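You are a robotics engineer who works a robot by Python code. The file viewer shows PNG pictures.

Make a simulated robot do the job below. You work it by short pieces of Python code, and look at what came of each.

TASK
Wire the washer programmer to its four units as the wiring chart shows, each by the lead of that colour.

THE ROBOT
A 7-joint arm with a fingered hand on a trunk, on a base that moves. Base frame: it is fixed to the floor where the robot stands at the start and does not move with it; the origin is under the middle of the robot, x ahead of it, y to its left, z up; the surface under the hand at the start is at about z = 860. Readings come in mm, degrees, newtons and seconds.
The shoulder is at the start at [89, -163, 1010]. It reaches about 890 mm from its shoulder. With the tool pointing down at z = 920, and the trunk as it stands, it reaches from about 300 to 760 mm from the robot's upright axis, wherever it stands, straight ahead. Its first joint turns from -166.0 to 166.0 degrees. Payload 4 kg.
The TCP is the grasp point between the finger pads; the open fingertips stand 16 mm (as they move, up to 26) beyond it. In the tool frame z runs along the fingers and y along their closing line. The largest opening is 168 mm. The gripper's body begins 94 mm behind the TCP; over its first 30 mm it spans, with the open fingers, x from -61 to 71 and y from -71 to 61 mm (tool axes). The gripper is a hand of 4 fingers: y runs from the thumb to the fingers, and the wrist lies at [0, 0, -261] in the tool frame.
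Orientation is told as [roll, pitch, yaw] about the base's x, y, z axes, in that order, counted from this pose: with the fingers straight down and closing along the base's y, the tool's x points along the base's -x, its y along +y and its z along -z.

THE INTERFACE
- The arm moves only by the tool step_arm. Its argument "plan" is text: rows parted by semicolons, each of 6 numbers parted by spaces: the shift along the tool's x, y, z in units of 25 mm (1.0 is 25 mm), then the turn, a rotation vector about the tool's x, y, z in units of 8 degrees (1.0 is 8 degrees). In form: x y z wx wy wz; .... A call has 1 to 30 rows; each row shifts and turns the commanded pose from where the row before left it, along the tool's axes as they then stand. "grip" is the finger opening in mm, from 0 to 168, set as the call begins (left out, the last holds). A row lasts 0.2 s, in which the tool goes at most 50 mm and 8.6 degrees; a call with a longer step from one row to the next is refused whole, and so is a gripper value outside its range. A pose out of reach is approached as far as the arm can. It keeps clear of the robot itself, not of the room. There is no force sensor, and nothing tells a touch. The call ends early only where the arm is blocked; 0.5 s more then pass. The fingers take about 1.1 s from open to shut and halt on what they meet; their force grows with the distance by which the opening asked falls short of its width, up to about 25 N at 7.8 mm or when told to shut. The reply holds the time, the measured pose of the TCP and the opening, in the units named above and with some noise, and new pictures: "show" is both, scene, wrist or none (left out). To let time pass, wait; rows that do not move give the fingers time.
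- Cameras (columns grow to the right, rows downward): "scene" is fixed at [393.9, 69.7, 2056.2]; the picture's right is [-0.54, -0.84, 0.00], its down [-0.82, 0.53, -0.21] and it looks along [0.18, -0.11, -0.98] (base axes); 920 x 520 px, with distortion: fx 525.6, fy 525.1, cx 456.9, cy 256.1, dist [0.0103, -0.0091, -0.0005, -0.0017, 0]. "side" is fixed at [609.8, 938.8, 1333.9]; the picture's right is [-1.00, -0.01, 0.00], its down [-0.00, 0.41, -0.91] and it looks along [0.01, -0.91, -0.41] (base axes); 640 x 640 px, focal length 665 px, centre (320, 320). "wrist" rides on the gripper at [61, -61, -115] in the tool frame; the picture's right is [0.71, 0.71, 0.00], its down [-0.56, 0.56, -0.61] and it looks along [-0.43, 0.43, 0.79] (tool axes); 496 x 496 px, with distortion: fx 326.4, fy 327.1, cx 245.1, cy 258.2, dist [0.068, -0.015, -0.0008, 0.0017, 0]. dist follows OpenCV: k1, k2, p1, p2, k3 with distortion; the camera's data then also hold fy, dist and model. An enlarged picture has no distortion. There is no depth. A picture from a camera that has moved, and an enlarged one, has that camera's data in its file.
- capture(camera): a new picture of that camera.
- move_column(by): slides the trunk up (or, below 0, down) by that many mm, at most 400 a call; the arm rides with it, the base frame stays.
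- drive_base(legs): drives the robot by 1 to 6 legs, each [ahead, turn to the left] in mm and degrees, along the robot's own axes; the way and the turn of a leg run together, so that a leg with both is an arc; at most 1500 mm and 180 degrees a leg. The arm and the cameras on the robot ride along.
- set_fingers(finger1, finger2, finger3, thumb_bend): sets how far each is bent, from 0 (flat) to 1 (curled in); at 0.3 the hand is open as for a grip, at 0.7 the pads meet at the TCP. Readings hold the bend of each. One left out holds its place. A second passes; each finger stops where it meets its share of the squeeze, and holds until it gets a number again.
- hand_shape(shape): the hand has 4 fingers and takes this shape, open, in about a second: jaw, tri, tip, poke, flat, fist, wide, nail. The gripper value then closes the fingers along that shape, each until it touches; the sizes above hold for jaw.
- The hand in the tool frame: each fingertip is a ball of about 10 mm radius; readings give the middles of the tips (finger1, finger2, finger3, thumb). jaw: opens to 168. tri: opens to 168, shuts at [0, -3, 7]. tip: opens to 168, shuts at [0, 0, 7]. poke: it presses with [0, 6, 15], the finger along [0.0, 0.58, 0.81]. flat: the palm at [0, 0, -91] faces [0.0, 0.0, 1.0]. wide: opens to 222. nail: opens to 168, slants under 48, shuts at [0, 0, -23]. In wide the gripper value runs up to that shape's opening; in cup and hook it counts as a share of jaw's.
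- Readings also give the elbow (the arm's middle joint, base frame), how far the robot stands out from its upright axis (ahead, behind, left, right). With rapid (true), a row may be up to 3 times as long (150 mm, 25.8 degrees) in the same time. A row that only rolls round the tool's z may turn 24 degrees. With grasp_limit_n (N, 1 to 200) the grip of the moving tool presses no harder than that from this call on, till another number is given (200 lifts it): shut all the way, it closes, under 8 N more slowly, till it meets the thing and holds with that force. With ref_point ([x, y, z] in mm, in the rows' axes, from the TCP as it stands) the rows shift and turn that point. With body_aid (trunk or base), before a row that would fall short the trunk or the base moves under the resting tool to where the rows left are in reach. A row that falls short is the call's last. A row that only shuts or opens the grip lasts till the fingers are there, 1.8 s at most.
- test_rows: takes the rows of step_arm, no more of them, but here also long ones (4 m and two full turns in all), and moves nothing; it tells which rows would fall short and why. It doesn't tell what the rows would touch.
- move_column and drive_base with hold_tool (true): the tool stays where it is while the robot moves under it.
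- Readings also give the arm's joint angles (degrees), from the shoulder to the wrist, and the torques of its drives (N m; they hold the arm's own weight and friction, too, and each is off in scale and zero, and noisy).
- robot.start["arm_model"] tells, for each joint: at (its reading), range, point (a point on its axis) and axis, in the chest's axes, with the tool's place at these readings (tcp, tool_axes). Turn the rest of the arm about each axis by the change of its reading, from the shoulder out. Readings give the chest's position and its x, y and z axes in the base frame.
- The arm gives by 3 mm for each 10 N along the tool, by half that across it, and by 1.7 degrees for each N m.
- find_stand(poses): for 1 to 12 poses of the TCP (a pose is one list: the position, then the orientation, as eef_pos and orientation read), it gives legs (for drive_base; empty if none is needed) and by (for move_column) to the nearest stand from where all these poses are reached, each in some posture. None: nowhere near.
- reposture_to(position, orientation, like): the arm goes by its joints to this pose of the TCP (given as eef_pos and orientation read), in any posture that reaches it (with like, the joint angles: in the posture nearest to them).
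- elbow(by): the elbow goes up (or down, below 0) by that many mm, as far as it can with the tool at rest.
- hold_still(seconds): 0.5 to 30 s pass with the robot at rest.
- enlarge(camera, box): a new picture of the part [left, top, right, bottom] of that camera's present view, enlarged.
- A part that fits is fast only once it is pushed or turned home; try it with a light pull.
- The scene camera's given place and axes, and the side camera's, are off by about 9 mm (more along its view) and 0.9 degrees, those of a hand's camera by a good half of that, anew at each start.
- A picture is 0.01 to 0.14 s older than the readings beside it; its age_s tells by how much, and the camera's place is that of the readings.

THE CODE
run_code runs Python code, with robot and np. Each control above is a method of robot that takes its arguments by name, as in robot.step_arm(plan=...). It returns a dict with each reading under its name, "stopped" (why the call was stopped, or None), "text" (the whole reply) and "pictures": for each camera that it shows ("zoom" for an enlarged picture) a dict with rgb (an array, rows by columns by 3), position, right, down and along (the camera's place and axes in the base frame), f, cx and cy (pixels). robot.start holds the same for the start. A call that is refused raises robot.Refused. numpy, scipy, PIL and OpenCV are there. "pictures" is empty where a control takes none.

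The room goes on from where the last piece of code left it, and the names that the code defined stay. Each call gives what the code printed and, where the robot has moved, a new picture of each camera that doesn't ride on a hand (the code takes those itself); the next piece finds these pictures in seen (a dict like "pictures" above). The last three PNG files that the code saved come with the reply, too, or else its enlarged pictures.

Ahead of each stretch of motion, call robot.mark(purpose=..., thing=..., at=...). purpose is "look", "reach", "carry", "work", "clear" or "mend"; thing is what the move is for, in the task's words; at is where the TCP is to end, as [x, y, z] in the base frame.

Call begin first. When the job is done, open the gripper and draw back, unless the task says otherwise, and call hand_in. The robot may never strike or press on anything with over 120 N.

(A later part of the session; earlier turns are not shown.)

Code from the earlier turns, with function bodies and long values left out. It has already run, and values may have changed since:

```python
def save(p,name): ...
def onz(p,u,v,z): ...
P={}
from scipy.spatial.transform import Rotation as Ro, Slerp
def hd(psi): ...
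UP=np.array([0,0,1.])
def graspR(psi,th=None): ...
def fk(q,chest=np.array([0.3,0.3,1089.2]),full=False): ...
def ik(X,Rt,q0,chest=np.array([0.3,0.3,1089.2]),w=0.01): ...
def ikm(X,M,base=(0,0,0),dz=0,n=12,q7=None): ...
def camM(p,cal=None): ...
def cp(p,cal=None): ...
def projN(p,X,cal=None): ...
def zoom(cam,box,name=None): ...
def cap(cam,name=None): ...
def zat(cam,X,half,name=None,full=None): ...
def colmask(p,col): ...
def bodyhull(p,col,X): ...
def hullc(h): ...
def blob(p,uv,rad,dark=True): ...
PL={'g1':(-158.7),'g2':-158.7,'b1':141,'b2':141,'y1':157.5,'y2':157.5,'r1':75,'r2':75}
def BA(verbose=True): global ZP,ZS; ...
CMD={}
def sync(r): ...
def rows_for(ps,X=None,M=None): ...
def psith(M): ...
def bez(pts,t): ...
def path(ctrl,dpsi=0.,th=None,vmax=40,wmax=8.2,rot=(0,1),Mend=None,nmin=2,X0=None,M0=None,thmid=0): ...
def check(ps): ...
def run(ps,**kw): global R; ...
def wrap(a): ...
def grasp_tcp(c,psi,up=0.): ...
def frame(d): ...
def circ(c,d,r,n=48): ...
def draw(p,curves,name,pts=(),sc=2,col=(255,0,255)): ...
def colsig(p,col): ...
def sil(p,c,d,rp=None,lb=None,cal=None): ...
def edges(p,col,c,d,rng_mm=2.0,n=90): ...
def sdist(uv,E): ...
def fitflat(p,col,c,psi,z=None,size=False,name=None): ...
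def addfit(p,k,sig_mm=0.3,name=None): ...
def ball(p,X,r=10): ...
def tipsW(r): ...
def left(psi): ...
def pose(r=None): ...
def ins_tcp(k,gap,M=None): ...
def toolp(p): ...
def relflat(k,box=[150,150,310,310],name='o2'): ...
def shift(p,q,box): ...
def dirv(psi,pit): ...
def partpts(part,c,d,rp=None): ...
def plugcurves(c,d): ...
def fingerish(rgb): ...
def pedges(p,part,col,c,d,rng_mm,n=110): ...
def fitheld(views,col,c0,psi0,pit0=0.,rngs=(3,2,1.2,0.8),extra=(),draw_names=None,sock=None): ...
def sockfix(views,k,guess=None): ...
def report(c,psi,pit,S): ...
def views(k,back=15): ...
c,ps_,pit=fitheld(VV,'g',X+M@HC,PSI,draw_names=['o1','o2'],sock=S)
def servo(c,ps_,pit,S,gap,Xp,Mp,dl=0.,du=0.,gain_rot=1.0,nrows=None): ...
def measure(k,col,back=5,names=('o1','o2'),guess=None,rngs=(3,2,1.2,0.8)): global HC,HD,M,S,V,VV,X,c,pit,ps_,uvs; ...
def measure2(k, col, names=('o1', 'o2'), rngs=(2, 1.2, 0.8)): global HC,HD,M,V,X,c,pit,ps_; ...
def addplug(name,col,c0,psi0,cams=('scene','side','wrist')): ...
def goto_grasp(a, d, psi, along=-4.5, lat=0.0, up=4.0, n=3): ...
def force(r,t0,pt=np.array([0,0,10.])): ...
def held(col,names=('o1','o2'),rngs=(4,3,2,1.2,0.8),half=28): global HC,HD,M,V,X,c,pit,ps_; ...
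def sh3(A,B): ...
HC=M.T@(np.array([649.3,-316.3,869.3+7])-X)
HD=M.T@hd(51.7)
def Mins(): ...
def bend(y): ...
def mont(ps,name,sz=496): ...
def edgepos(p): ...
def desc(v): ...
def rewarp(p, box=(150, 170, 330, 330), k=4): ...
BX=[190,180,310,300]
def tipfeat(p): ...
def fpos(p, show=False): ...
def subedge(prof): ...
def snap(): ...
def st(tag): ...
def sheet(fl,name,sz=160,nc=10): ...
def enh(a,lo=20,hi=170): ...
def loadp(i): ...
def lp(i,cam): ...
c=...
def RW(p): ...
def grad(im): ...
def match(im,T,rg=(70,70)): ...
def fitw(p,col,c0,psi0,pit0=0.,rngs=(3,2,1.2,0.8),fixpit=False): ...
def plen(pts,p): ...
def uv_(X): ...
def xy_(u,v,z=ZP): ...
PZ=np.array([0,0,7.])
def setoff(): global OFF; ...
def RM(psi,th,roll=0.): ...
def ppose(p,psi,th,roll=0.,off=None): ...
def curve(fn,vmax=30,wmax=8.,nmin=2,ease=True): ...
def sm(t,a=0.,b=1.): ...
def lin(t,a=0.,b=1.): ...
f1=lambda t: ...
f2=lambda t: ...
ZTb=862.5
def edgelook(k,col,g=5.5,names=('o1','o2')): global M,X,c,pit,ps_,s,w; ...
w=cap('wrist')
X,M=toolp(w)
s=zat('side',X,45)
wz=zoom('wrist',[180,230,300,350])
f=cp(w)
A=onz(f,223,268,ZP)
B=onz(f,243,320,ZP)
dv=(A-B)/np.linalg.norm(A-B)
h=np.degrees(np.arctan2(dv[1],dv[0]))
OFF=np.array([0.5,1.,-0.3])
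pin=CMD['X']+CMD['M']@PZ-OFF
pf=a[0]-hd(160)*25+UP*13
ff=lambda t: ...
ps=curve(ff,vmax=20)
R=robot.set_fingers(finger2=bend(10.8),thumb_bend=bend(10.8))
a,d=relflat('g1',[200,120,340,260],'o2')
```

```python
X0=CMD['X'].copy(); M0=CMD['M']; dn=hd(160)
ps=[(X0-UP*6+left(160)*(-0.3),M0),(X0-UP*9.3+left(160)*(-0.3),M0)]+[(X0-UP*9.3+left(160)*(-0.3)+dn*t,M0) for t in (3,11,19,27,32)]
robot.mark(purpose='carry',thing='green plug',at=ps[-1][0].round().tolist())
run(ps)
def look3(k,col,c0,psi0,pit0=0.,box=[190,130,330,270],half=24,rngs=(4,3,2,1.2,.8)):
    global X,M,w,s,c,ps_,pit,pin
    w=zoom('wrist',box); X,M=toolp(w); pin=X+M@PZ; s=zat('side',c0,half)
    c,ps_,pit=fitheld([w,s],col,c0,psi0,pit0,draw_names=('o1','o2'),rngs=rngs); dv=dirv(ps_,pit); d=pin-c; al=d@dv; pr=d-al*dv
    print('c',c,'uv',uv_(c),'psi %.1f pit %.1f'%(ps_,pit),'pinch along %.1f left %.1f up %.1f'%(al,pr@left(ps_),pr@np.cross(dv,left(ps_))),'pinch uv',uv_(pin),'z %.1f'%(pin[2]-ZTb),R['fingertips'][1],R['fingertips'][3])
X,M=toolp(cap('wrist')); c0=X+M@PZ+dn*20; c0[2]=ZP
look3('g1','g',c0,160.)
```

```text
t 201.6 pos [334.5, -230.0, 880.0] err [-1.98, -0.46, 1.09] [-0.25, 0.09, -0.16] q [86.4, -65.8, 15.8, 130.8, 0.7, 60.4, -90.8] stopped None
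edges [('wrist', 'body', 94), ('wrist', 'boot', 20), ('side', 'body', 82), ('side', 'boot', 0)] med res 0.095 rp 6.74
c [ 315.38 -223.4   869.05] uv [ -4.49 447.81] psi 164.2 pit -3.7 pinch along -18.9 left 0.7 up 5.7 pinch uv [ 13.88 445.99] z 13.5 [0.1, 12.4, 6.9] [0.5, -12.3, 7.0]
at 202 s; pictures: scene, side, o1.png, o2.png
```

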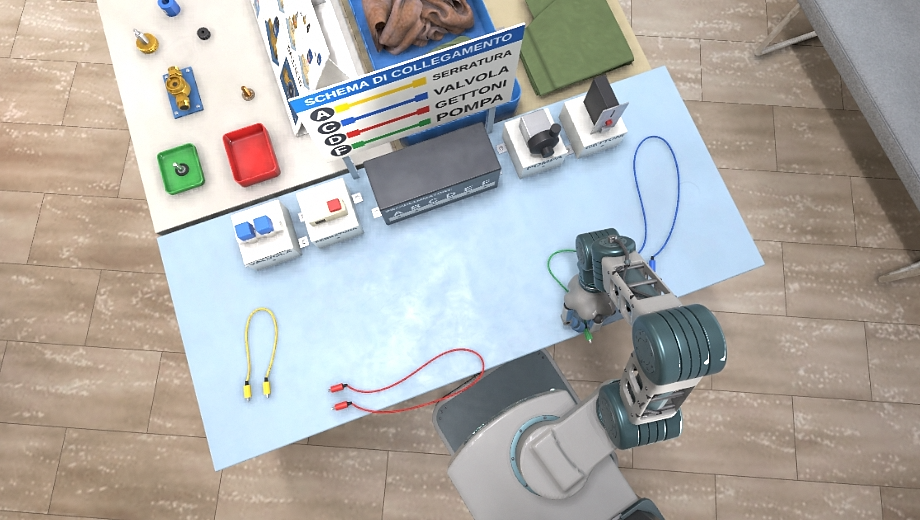

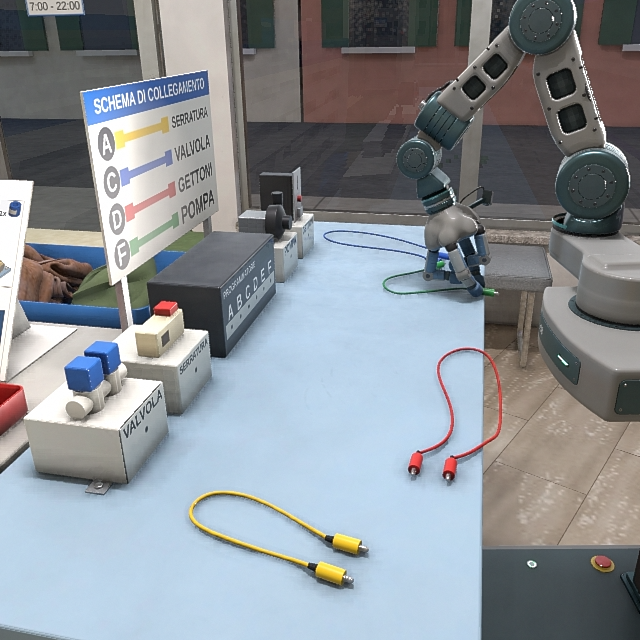

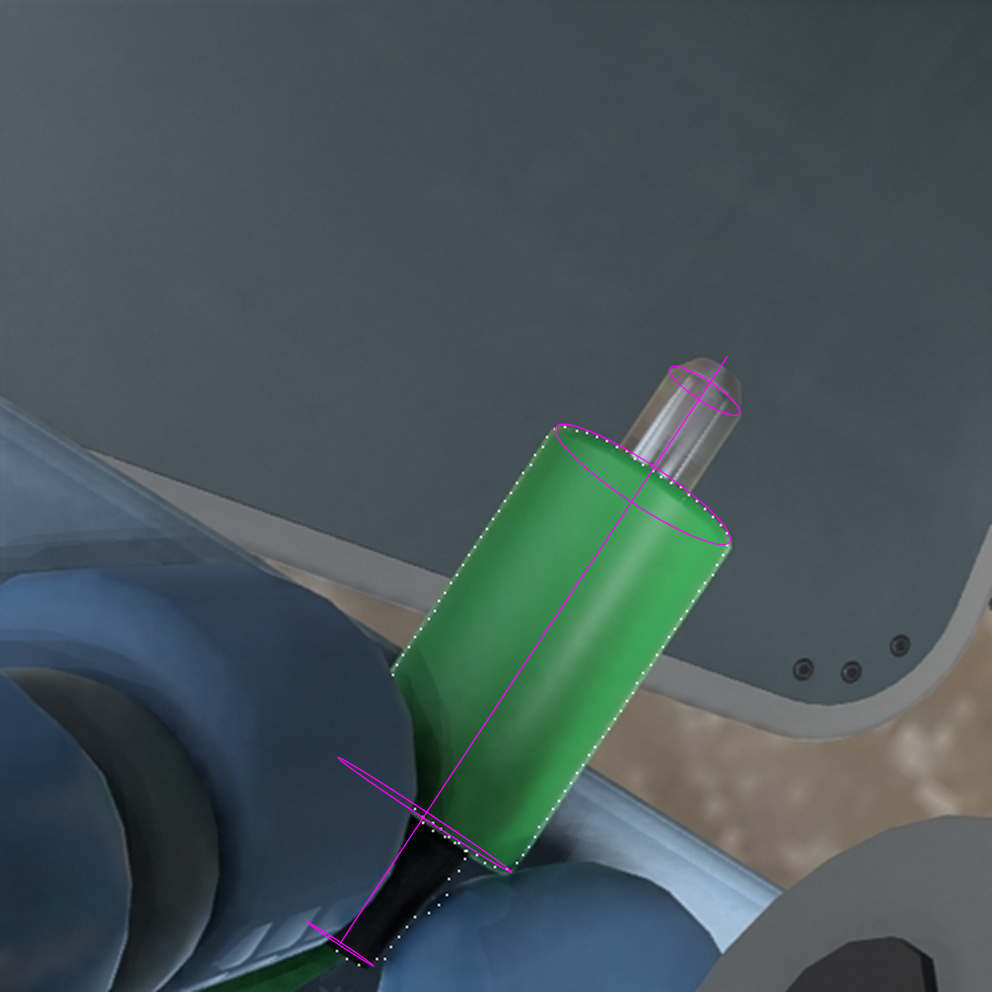

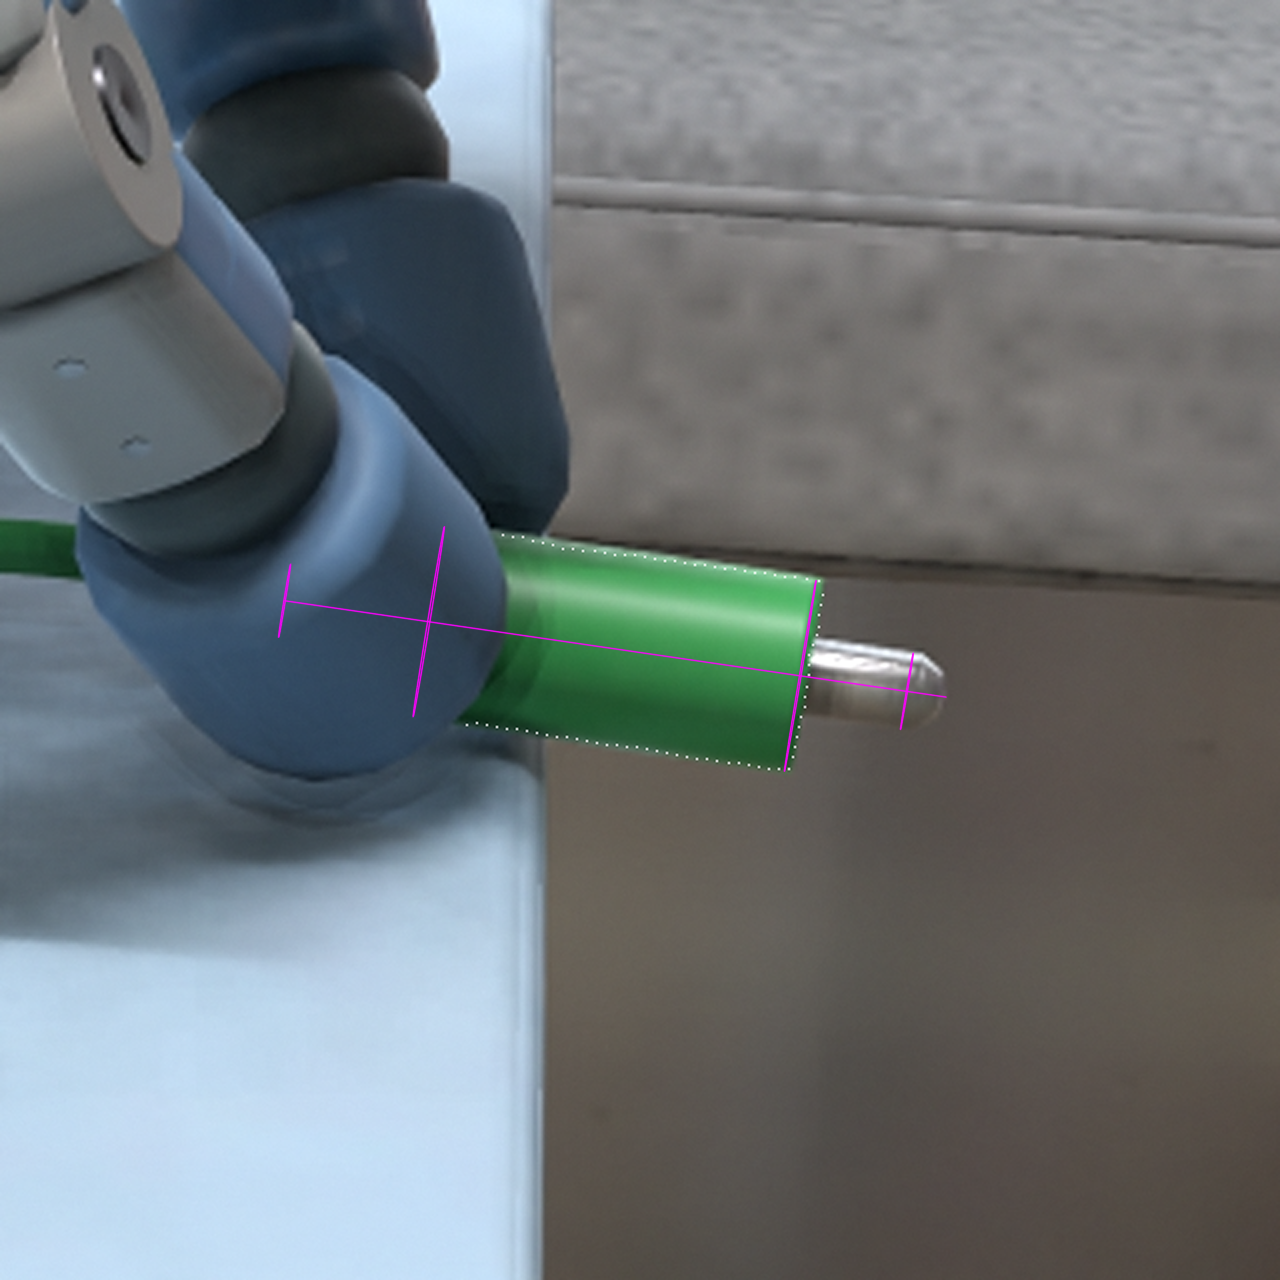

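```python
run([(CMD['X']+hd(163)*2-UP*0.3,CMD['M']),(CMD['X']+hd(163)*4-UP*0.5,CMD['M'])])
robot.mark(purpose='reach',thing='green plug',at=(CMD['X']+hd(164)*19-UP*7).round().tolist())
R=robot.set_fingers(finger2=bend(20),thumb_bend=bend(20))
look3('g1','g',c+hd(164)*4-UP*1,164.,-8,rngs=(5,4,3,2,1.2,.8))
```

```text
t 202.5 pos [330.6, -229.4, 880.3] err [-2.05, -1.03, 1.89] [-0.25, 0.09, -0.26] q [86.6, -66.0, 15.5, 131.4, 0.7, 60.0, -90.8] stopped None
edges [('wrist', 'body', 110), ('wrist', 'boot', 27), ('side', 'body', 62), ('side', 'boot', 0)] med res 0.053 rp 6.73
c [ 313.24 -222.93  868.64] uv [ -6.68 447.8 ] psi 165.2 pit -4.9 pinch along -18.8 left -0.0 up 3.8 pinch uv [ 11.68 447.09] z 11.6 [-0.5, 18.8, 7.0] [-0.1, -19.9, 6.3]
at 204 s; pictures: scene, side, o1.png, o2.png
```

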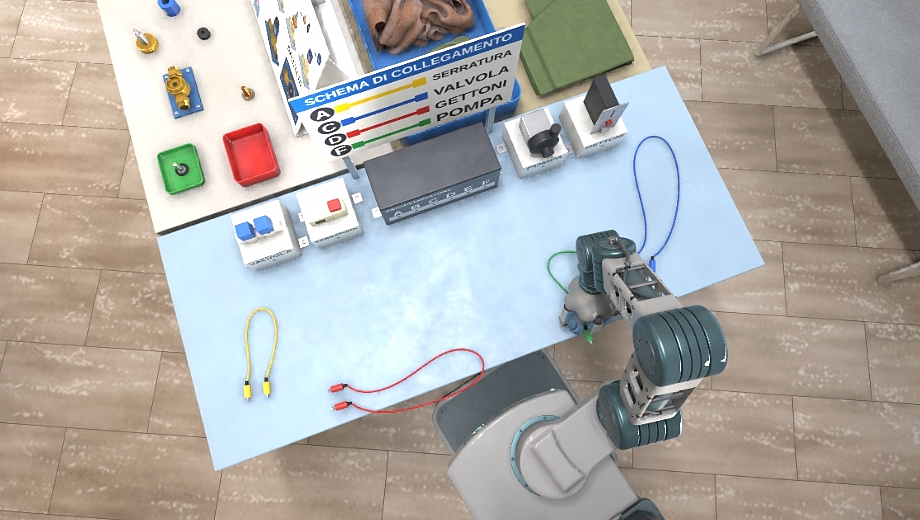

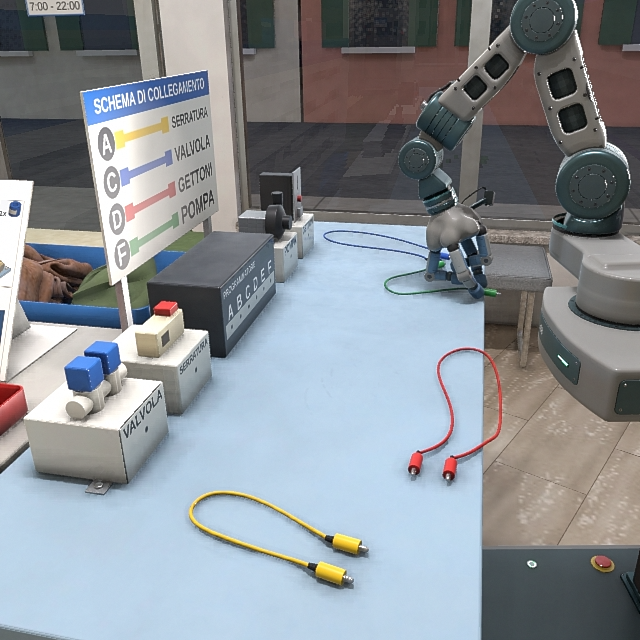

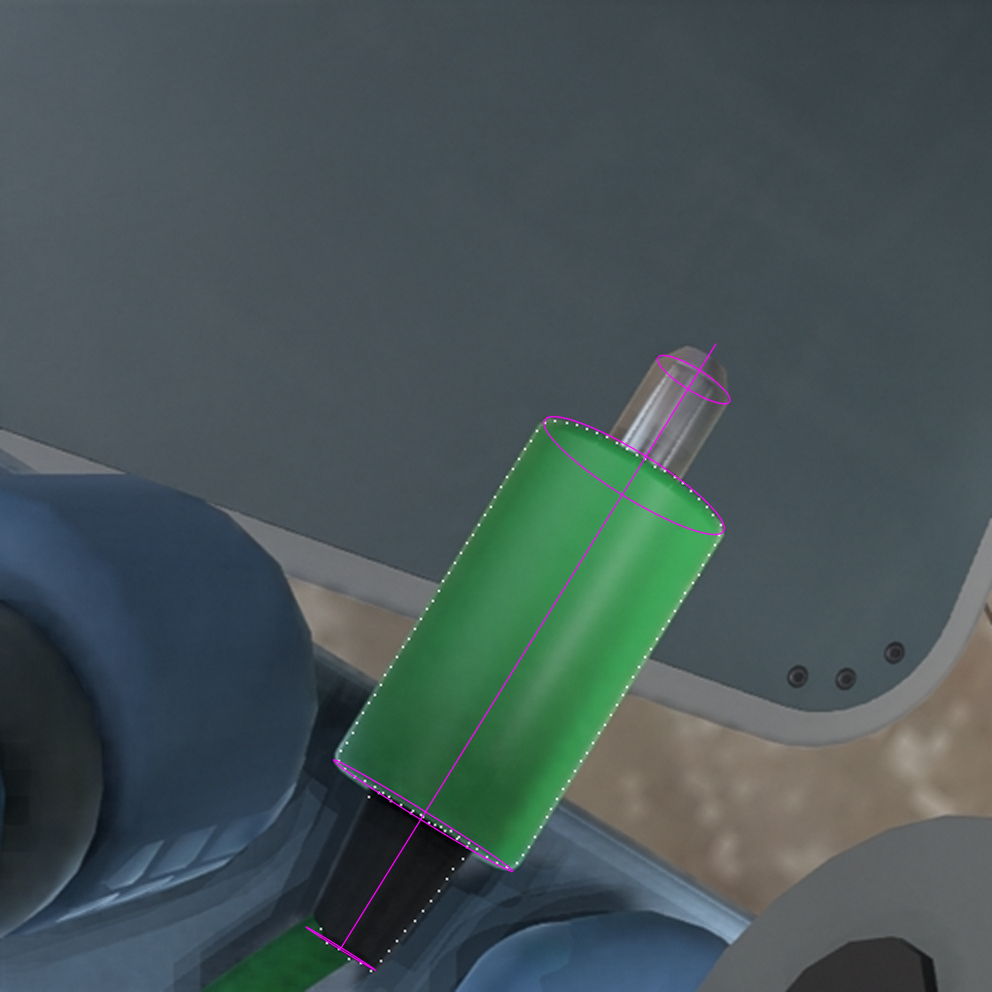

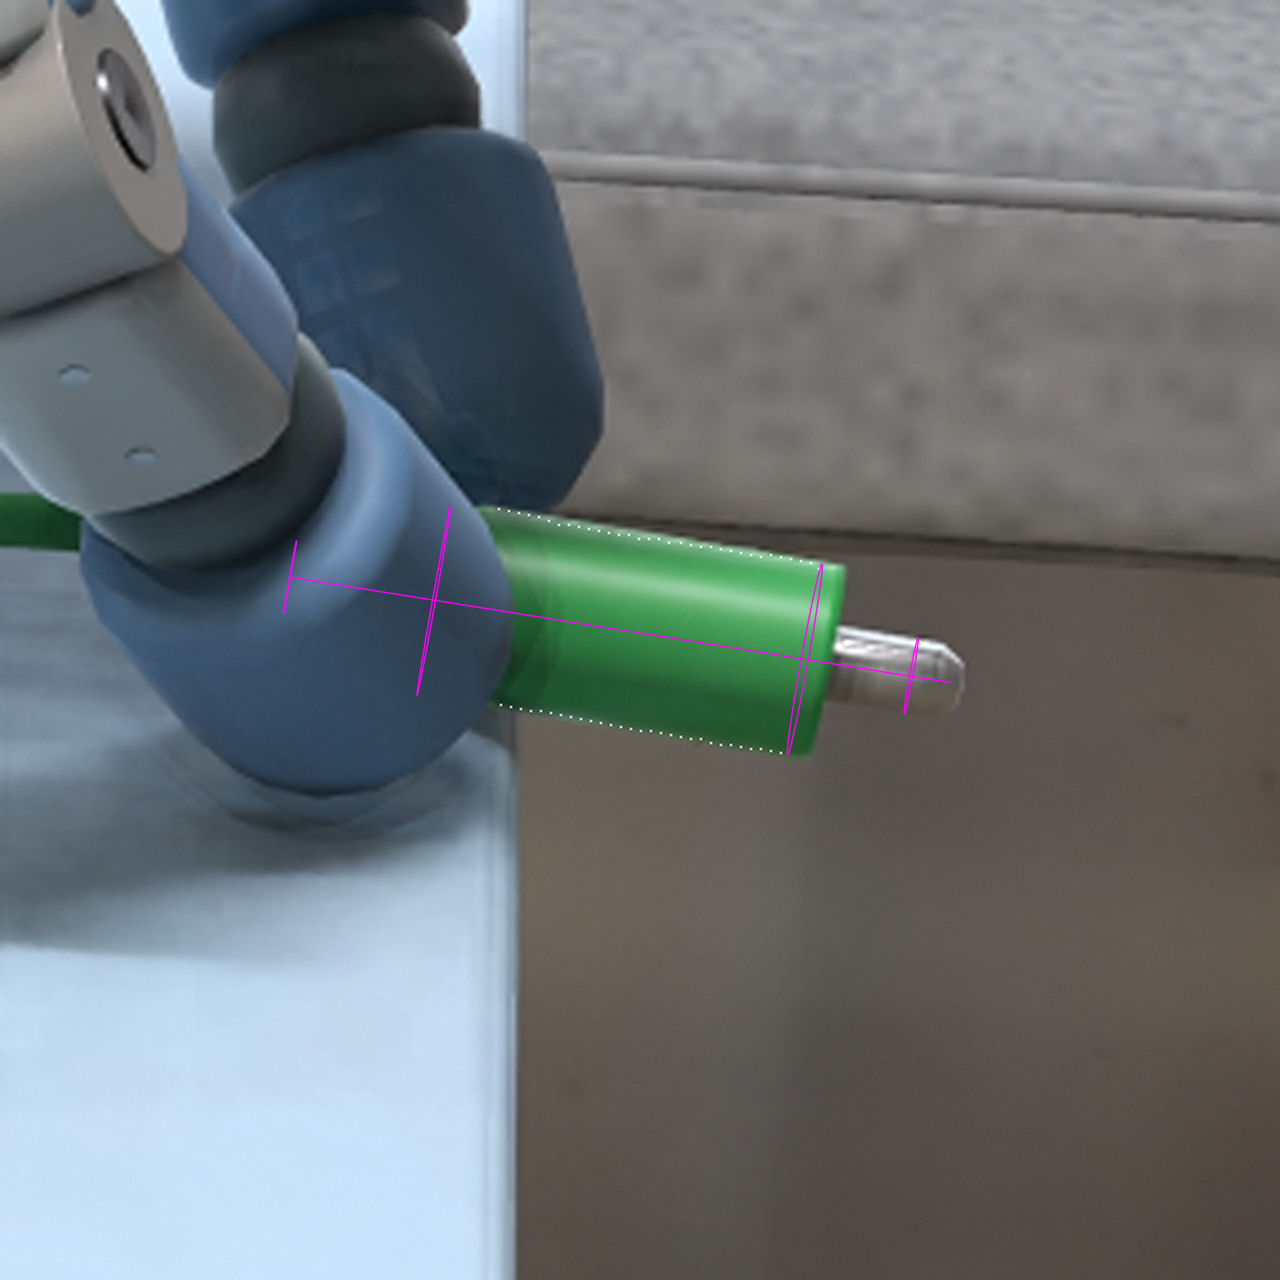

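```python
def goto_rel(c,ps_,pit,along,lat,up,psi,th,prof):
    dv=dirv(ps_,pit); want=c+dv*along+left(ps_)*lat+np.cross(dv,left(ps_))*up
    dP=want-pin; pc=CMD['X']+CMD['M']@PZ; Mn=graspR(psi,th); sl=Slerp([0,1],Ro.from_matrix([CMD['M'],Mn])); h=dP.copy(); h[2]=0; out=[]
    for s_,t_ in prof:
        Mi=sl(min(1,s_)).as_matrix(); out.append((pc+h*s_+UP*dP[2]*t_-Mi@PZ,Mi))
    return out
ps=goto_rel(c,ps_,pit,0.6,-0.3,-0.7,165.3,30.5,[(.3,0),(.7,0.1),(1,.55),(1,1)])
run(ps)
look3('g1','g',c,ps_,pit,box=[170,160,310,300])
```

```text
t 205.2 pos [312.4, -223.8, 872.3] err [-2.48, -0.69, 0.27] [-0.28, 0.28, 0.1] q [85.8, -68.1, 17.4, 133.2, 3.6, 60.0, -95.6] stopped None
edges [('wrist', 'body', 110), ('wrist', 'boot', 20), ('side', 'body', 10), ('side', 'boot', 2)] med res 0.042 rp 6.75
c [ 312.85 -224.38  867.74] uv [ -6.76 446.3 ] psi 165.4 pit -5.2 pinch along 0.6 left -0.1 up -1.0 pinch uv [ -7.27 446.44] z 4.2 [0.4, 19.2, 5.8] [-0.1, -19.9, 6.3]
at 205 s; pictures: scene, side, o1.png, o2.png
```

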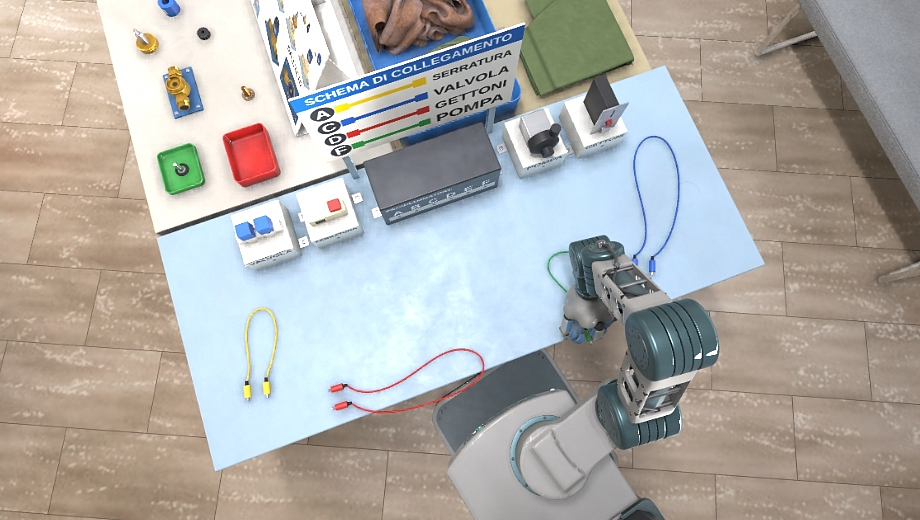

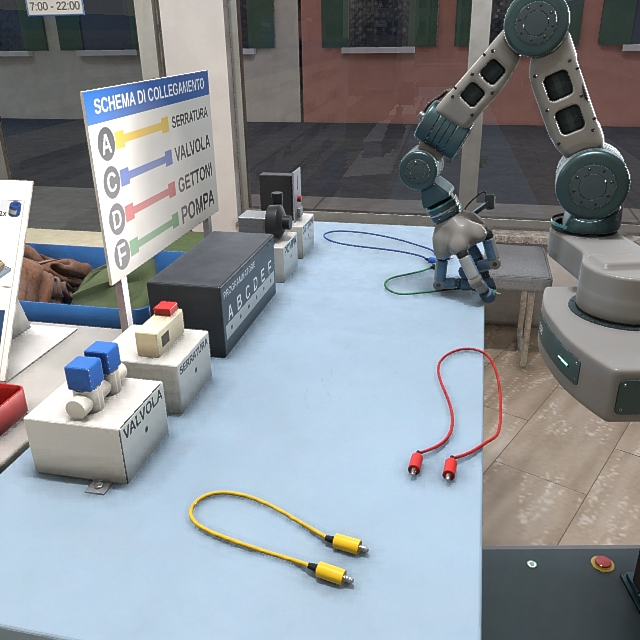

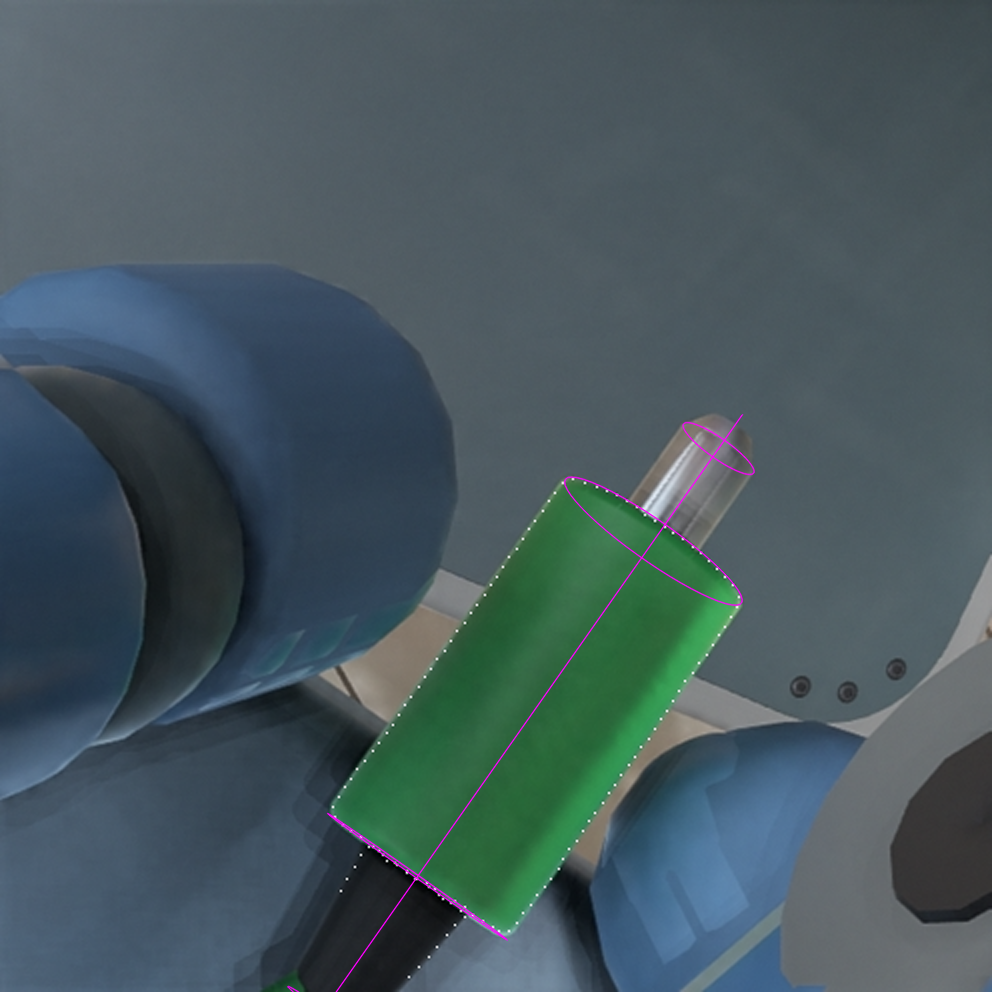

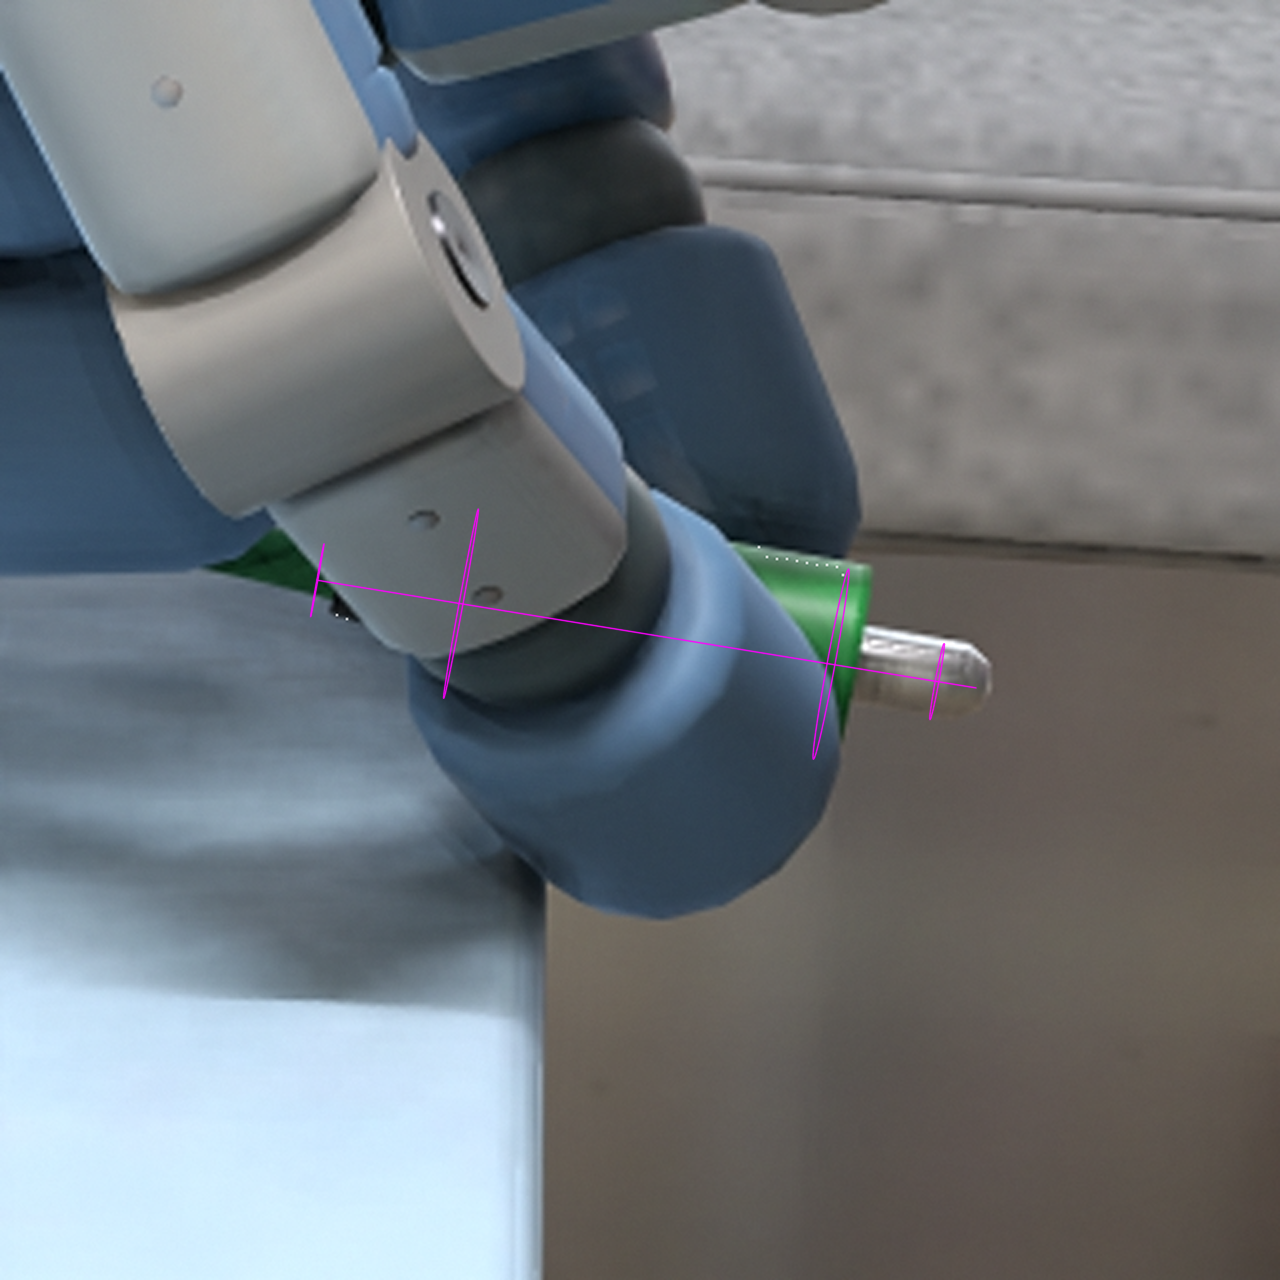

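```python
seq=[];seqs=[]
def st(tag,c0=None):
    w=zoom('wrist',BX); X,M=toolp(w); s=zat('side',X+M@PZ if c0 is None else c0,22); seq.append(w); seqs.append(s)
    print(tag,R['clock'],'cmdz %.1f'%CMD['X'][2],'toolz %.2f'%X[2],R['fingertips'][1],R['fingertips'][3],R['bend'])
st('open',c)
R=robot.set_fingers(finger2=0.71,thumb_bend=0.71); st('c1',c)
R=robot.hold_still(seconds=0.6); st('c2',c)
mont(seq[-3:],'w'); mont(seqs[-3:],'s')
```

```text
open 205.2 cmdz 872.0 toolz 872.75 [0.4, 19.2, 5.8] [-0.1, -19.9, 6.3] [1.0, 0.65, 0.72, 0.65]
c1 206.5 cmdz 872.0 toolz 872.83 [-0.1, 18.0, 7.8] [-0.1, -10.2, 8.2] [1.0, 0.65, 0.72, 0.7]
c2 207.6 cmdz 872.0 toolz 872.84 [-0.1, 22.5, 9.7] [-0.3, -5.8, 5.3] [1.0, 0.63, 0.72, 0.72]
at 208 s; pictures: scene, side, w.png, s.png
```

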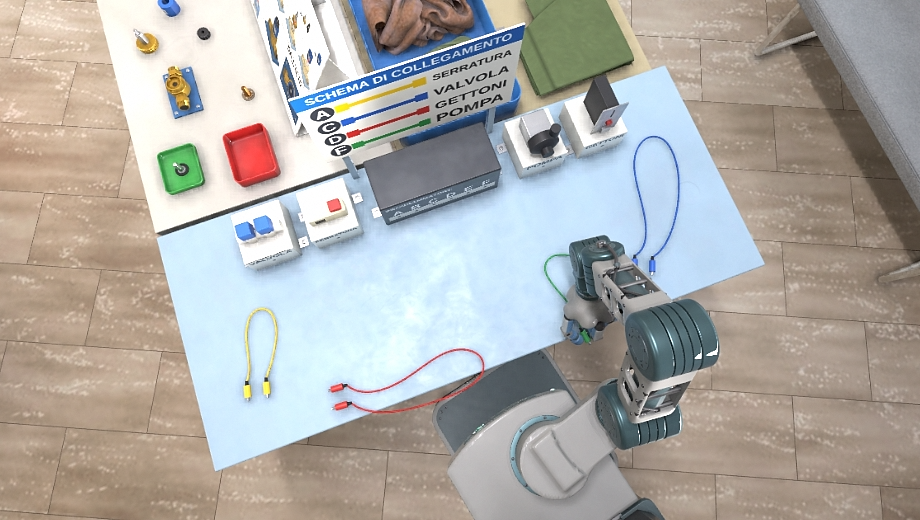

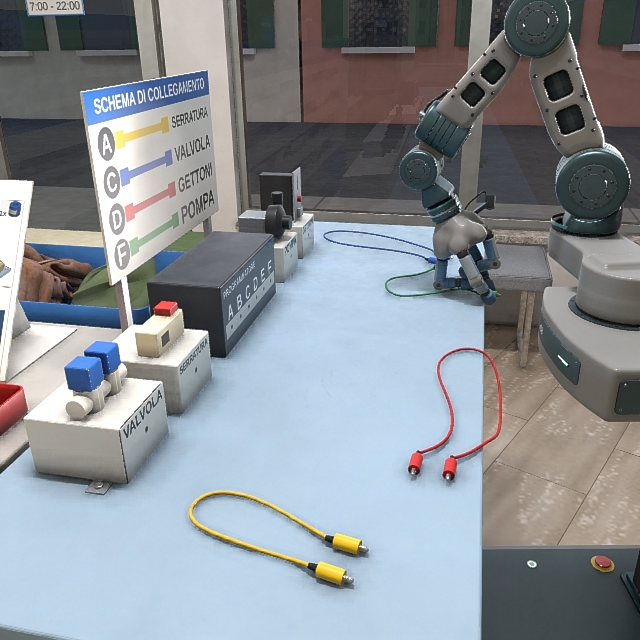

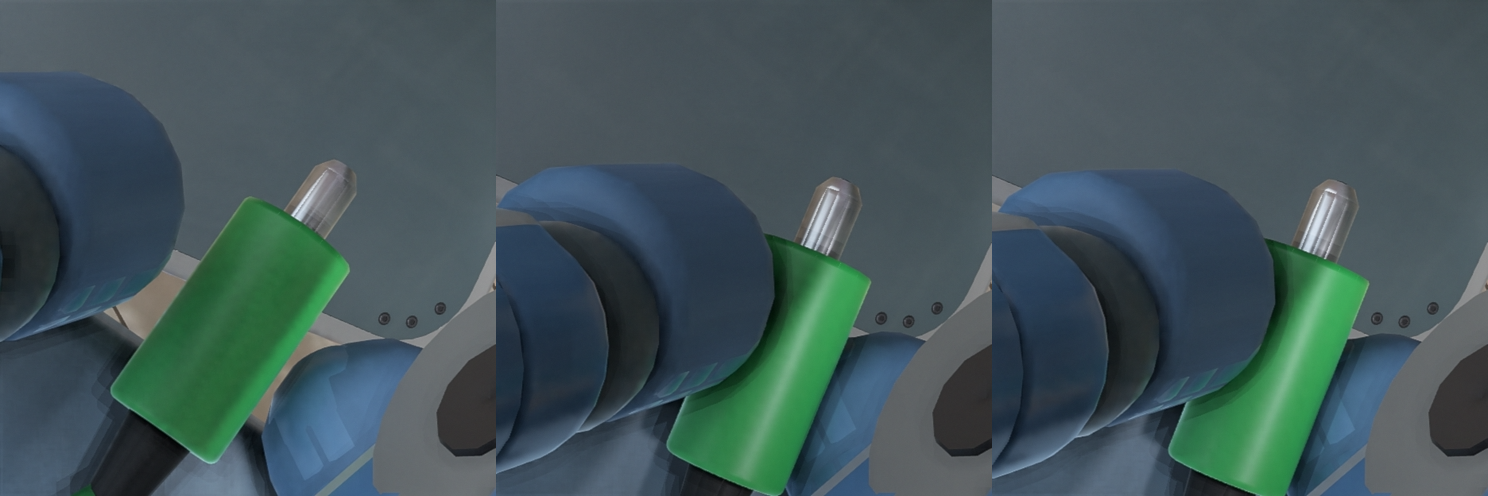

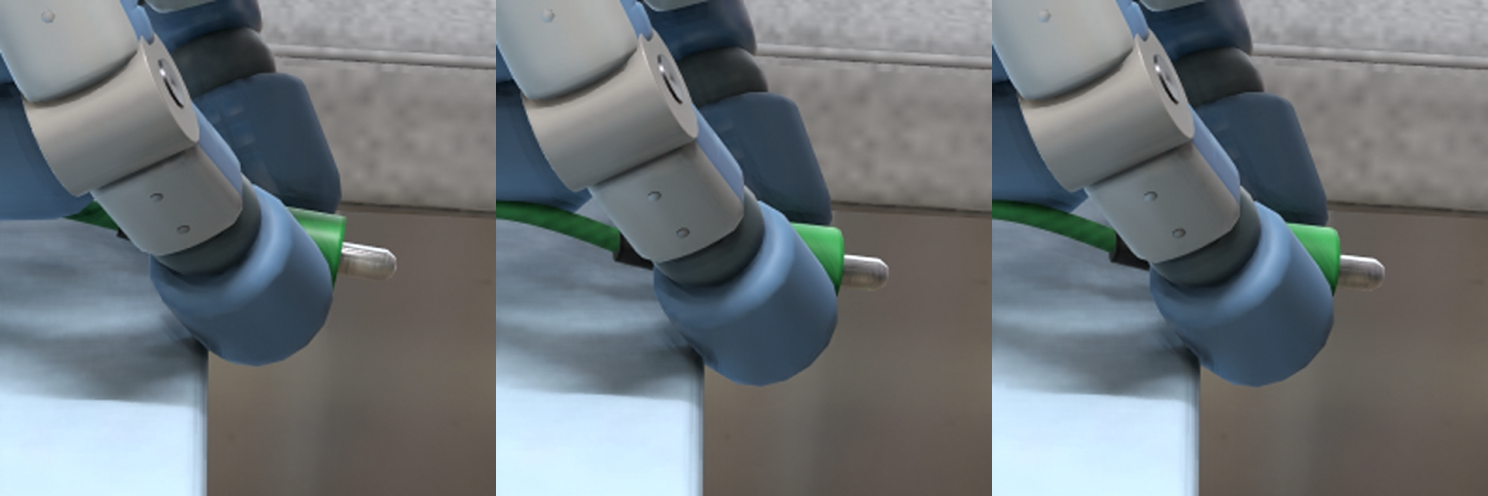

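```python
X0=CMD['X'].copy()
robot.mark(purpose='carry',thing='green plug',at=(X0+UP*15).round().tolist())
run([(X0+UP*6+hd(165)*0.5,CMD['M']),(X0+UP*15,CMD['M'])]); st('lift',c+UP*10)
R=robot.hold_still(seconds=0.8); st('hold',c+UP*10)
mont(seq[-3:],'w'); mont(seqs[-3:],'s')
```

```text
t 208.3 pos [311.7, -223.9, 887.6] err [-3.18, -0.79, 0.57] [-0.33, 0.09, 0.1] q [85.8, -68.2, 14.3, 133.4, 3.8, 62.8, -95.7] stopped None
lift 208.3 cmdz 887.0 toolz 889.03 [-0.4, 22.7, 9.5] [-0.3, -5.8, 5.3] [1.0, 0.63, 0.72, 0.72]
hold 209.1 cmdz 887.0 toolz 888.62 [-0.4, 22.7, 9.5] [-0.3, -5.8, 5.3] [1.0, 0.63, 0.72, 0.72]
at 209 s; pictures: scene, side, w.png, s.png
```

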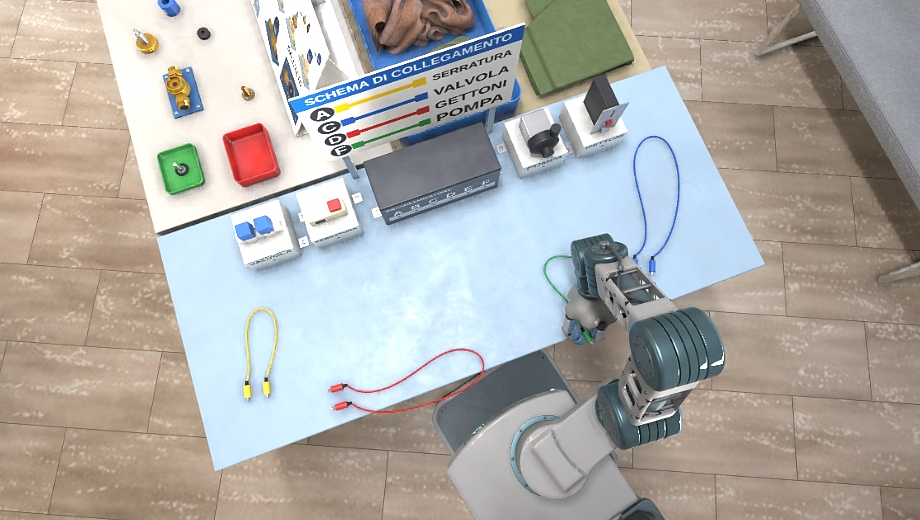

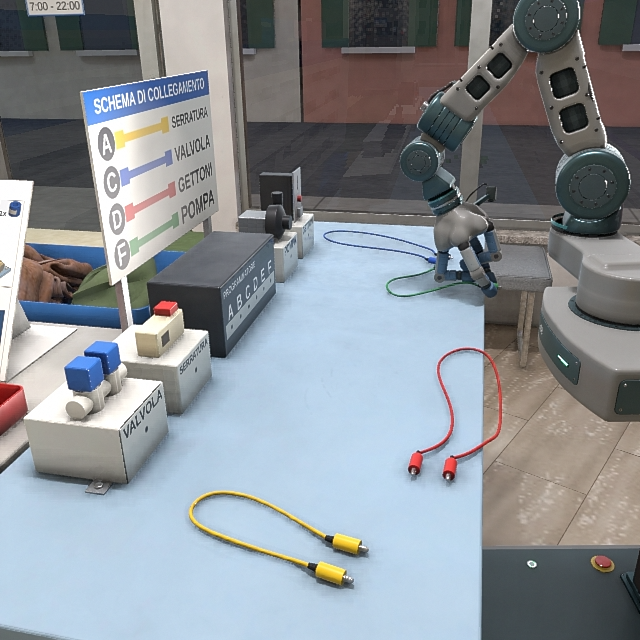

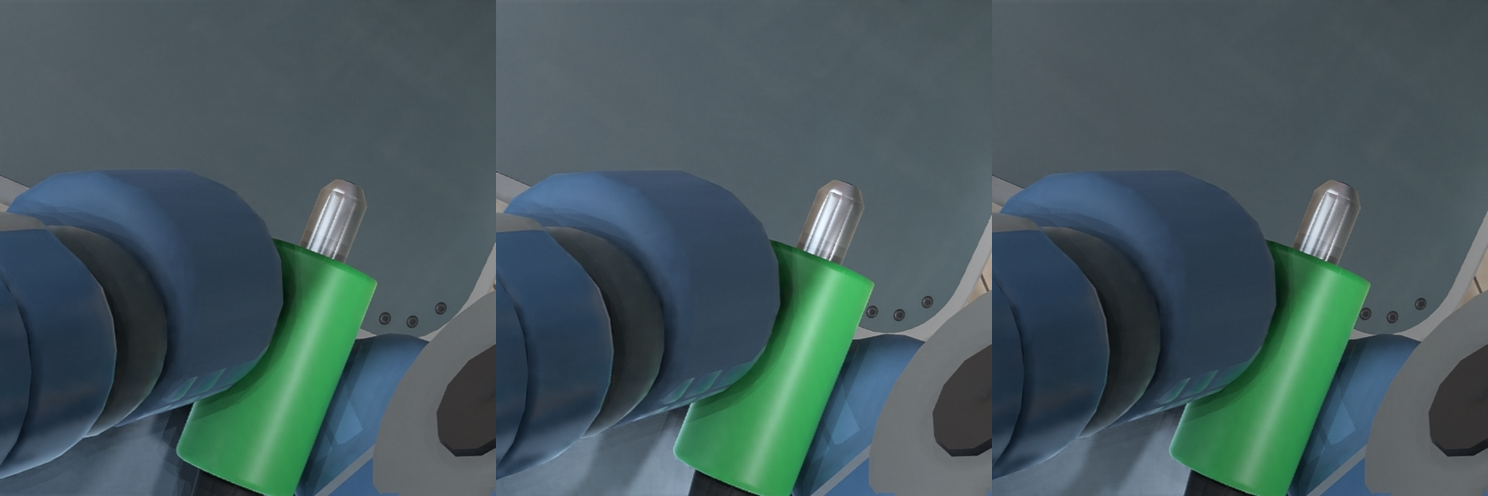

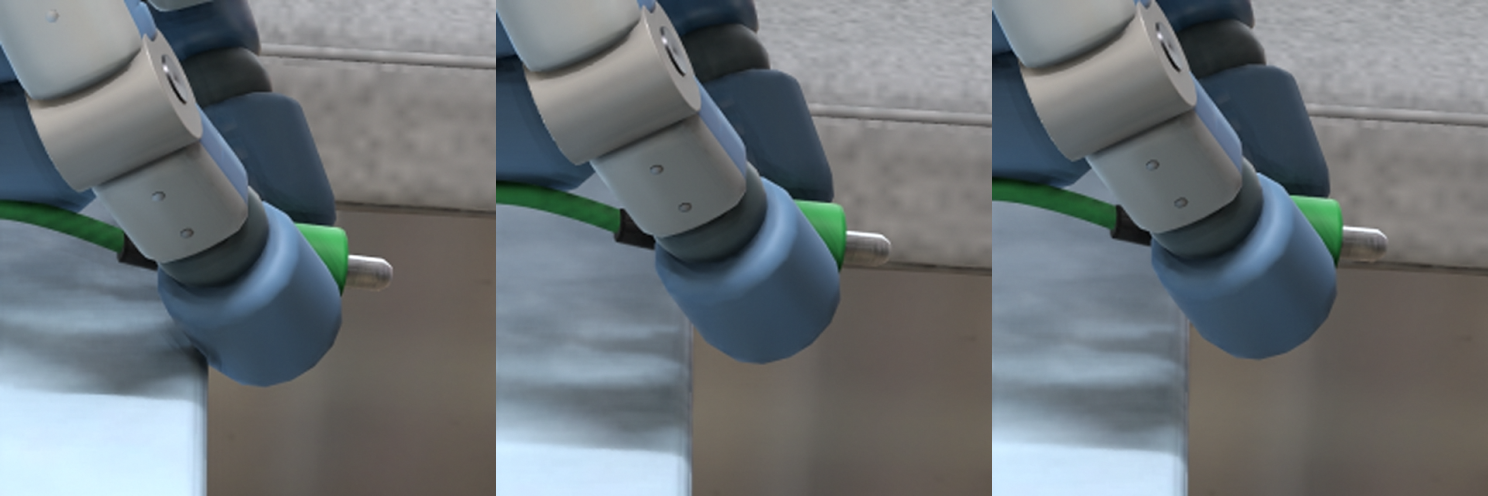

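```python
def held2(col,rngs=(4,3,2,1.2,.8),box=[190,180,320,310],useside=True,names=('o1','o2')):
    global X,M,c,ps_,pit,HC,HD,w,s
    w=zoom('wrist',box); X,M=toolp(w); d=M@HD; V=[w]
    if useside: s=zat('side',X+M@HC,24); V.append(s)
    c,ps_,pit=fitheld(V,col,X+M@HC,np.degrees(np.arctan2(d[1],d[0])),np.degrees(np.arcsin(d[2])),draw_names=names,rngs=rngs)
    HC=M.T@(c-X); HD=M.T@dirv(ps_,pit); t2,t4=np.array(R['fingertips'][1]),np.array(R['fingertips'][3]); mid=(t2+t4)/2; y=(t2-t4)/np.linalg.norm(t2-t4)
    r_=HC-mid; al=r_@HD; nz=np.cross(HD,y); nz/=np.linalg.norm(nz)
    print('HC',HC,'HD',HD,'grip behind centre %.1f depth %.1f lat %.1f'%(al,r_@nz,(r_-al*HD)@y),'yaw rel %.1f tilt rel %.1f'%(-np.degrees(np.arcsin(HD[1])),np.degrees(np.arctan2(HD[2],HD[0]))),'c',c,'psi %.1f pit %.1f'%(ps_,pit))
X,M=toolp(cap('wrist')); HC=np.array([0,8.3,6.]); HD=M.T@dirv(178,-5)
held2('g',rngs=(5,4,3,2,1.2,.8))
```

```text
edges [('wrist', 'body', 82), ('wrist', 'boot', 16), ('side', 'body', 18), ('side', 'boot', 12)] med res 0.058 rp 6.71
HC [-0.2   7.55  6.2 ] HD [ 0.78 -0.25  0.57] grip behind centre -0.3 depth -0.9 lat -1.1 yaw rel 14.5 tilt rel 36.2 c [ 312.96 -216.42  883.14] psi 179.8 pit -5.3
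at 209 s; pictures: o1.png, o2.png
```

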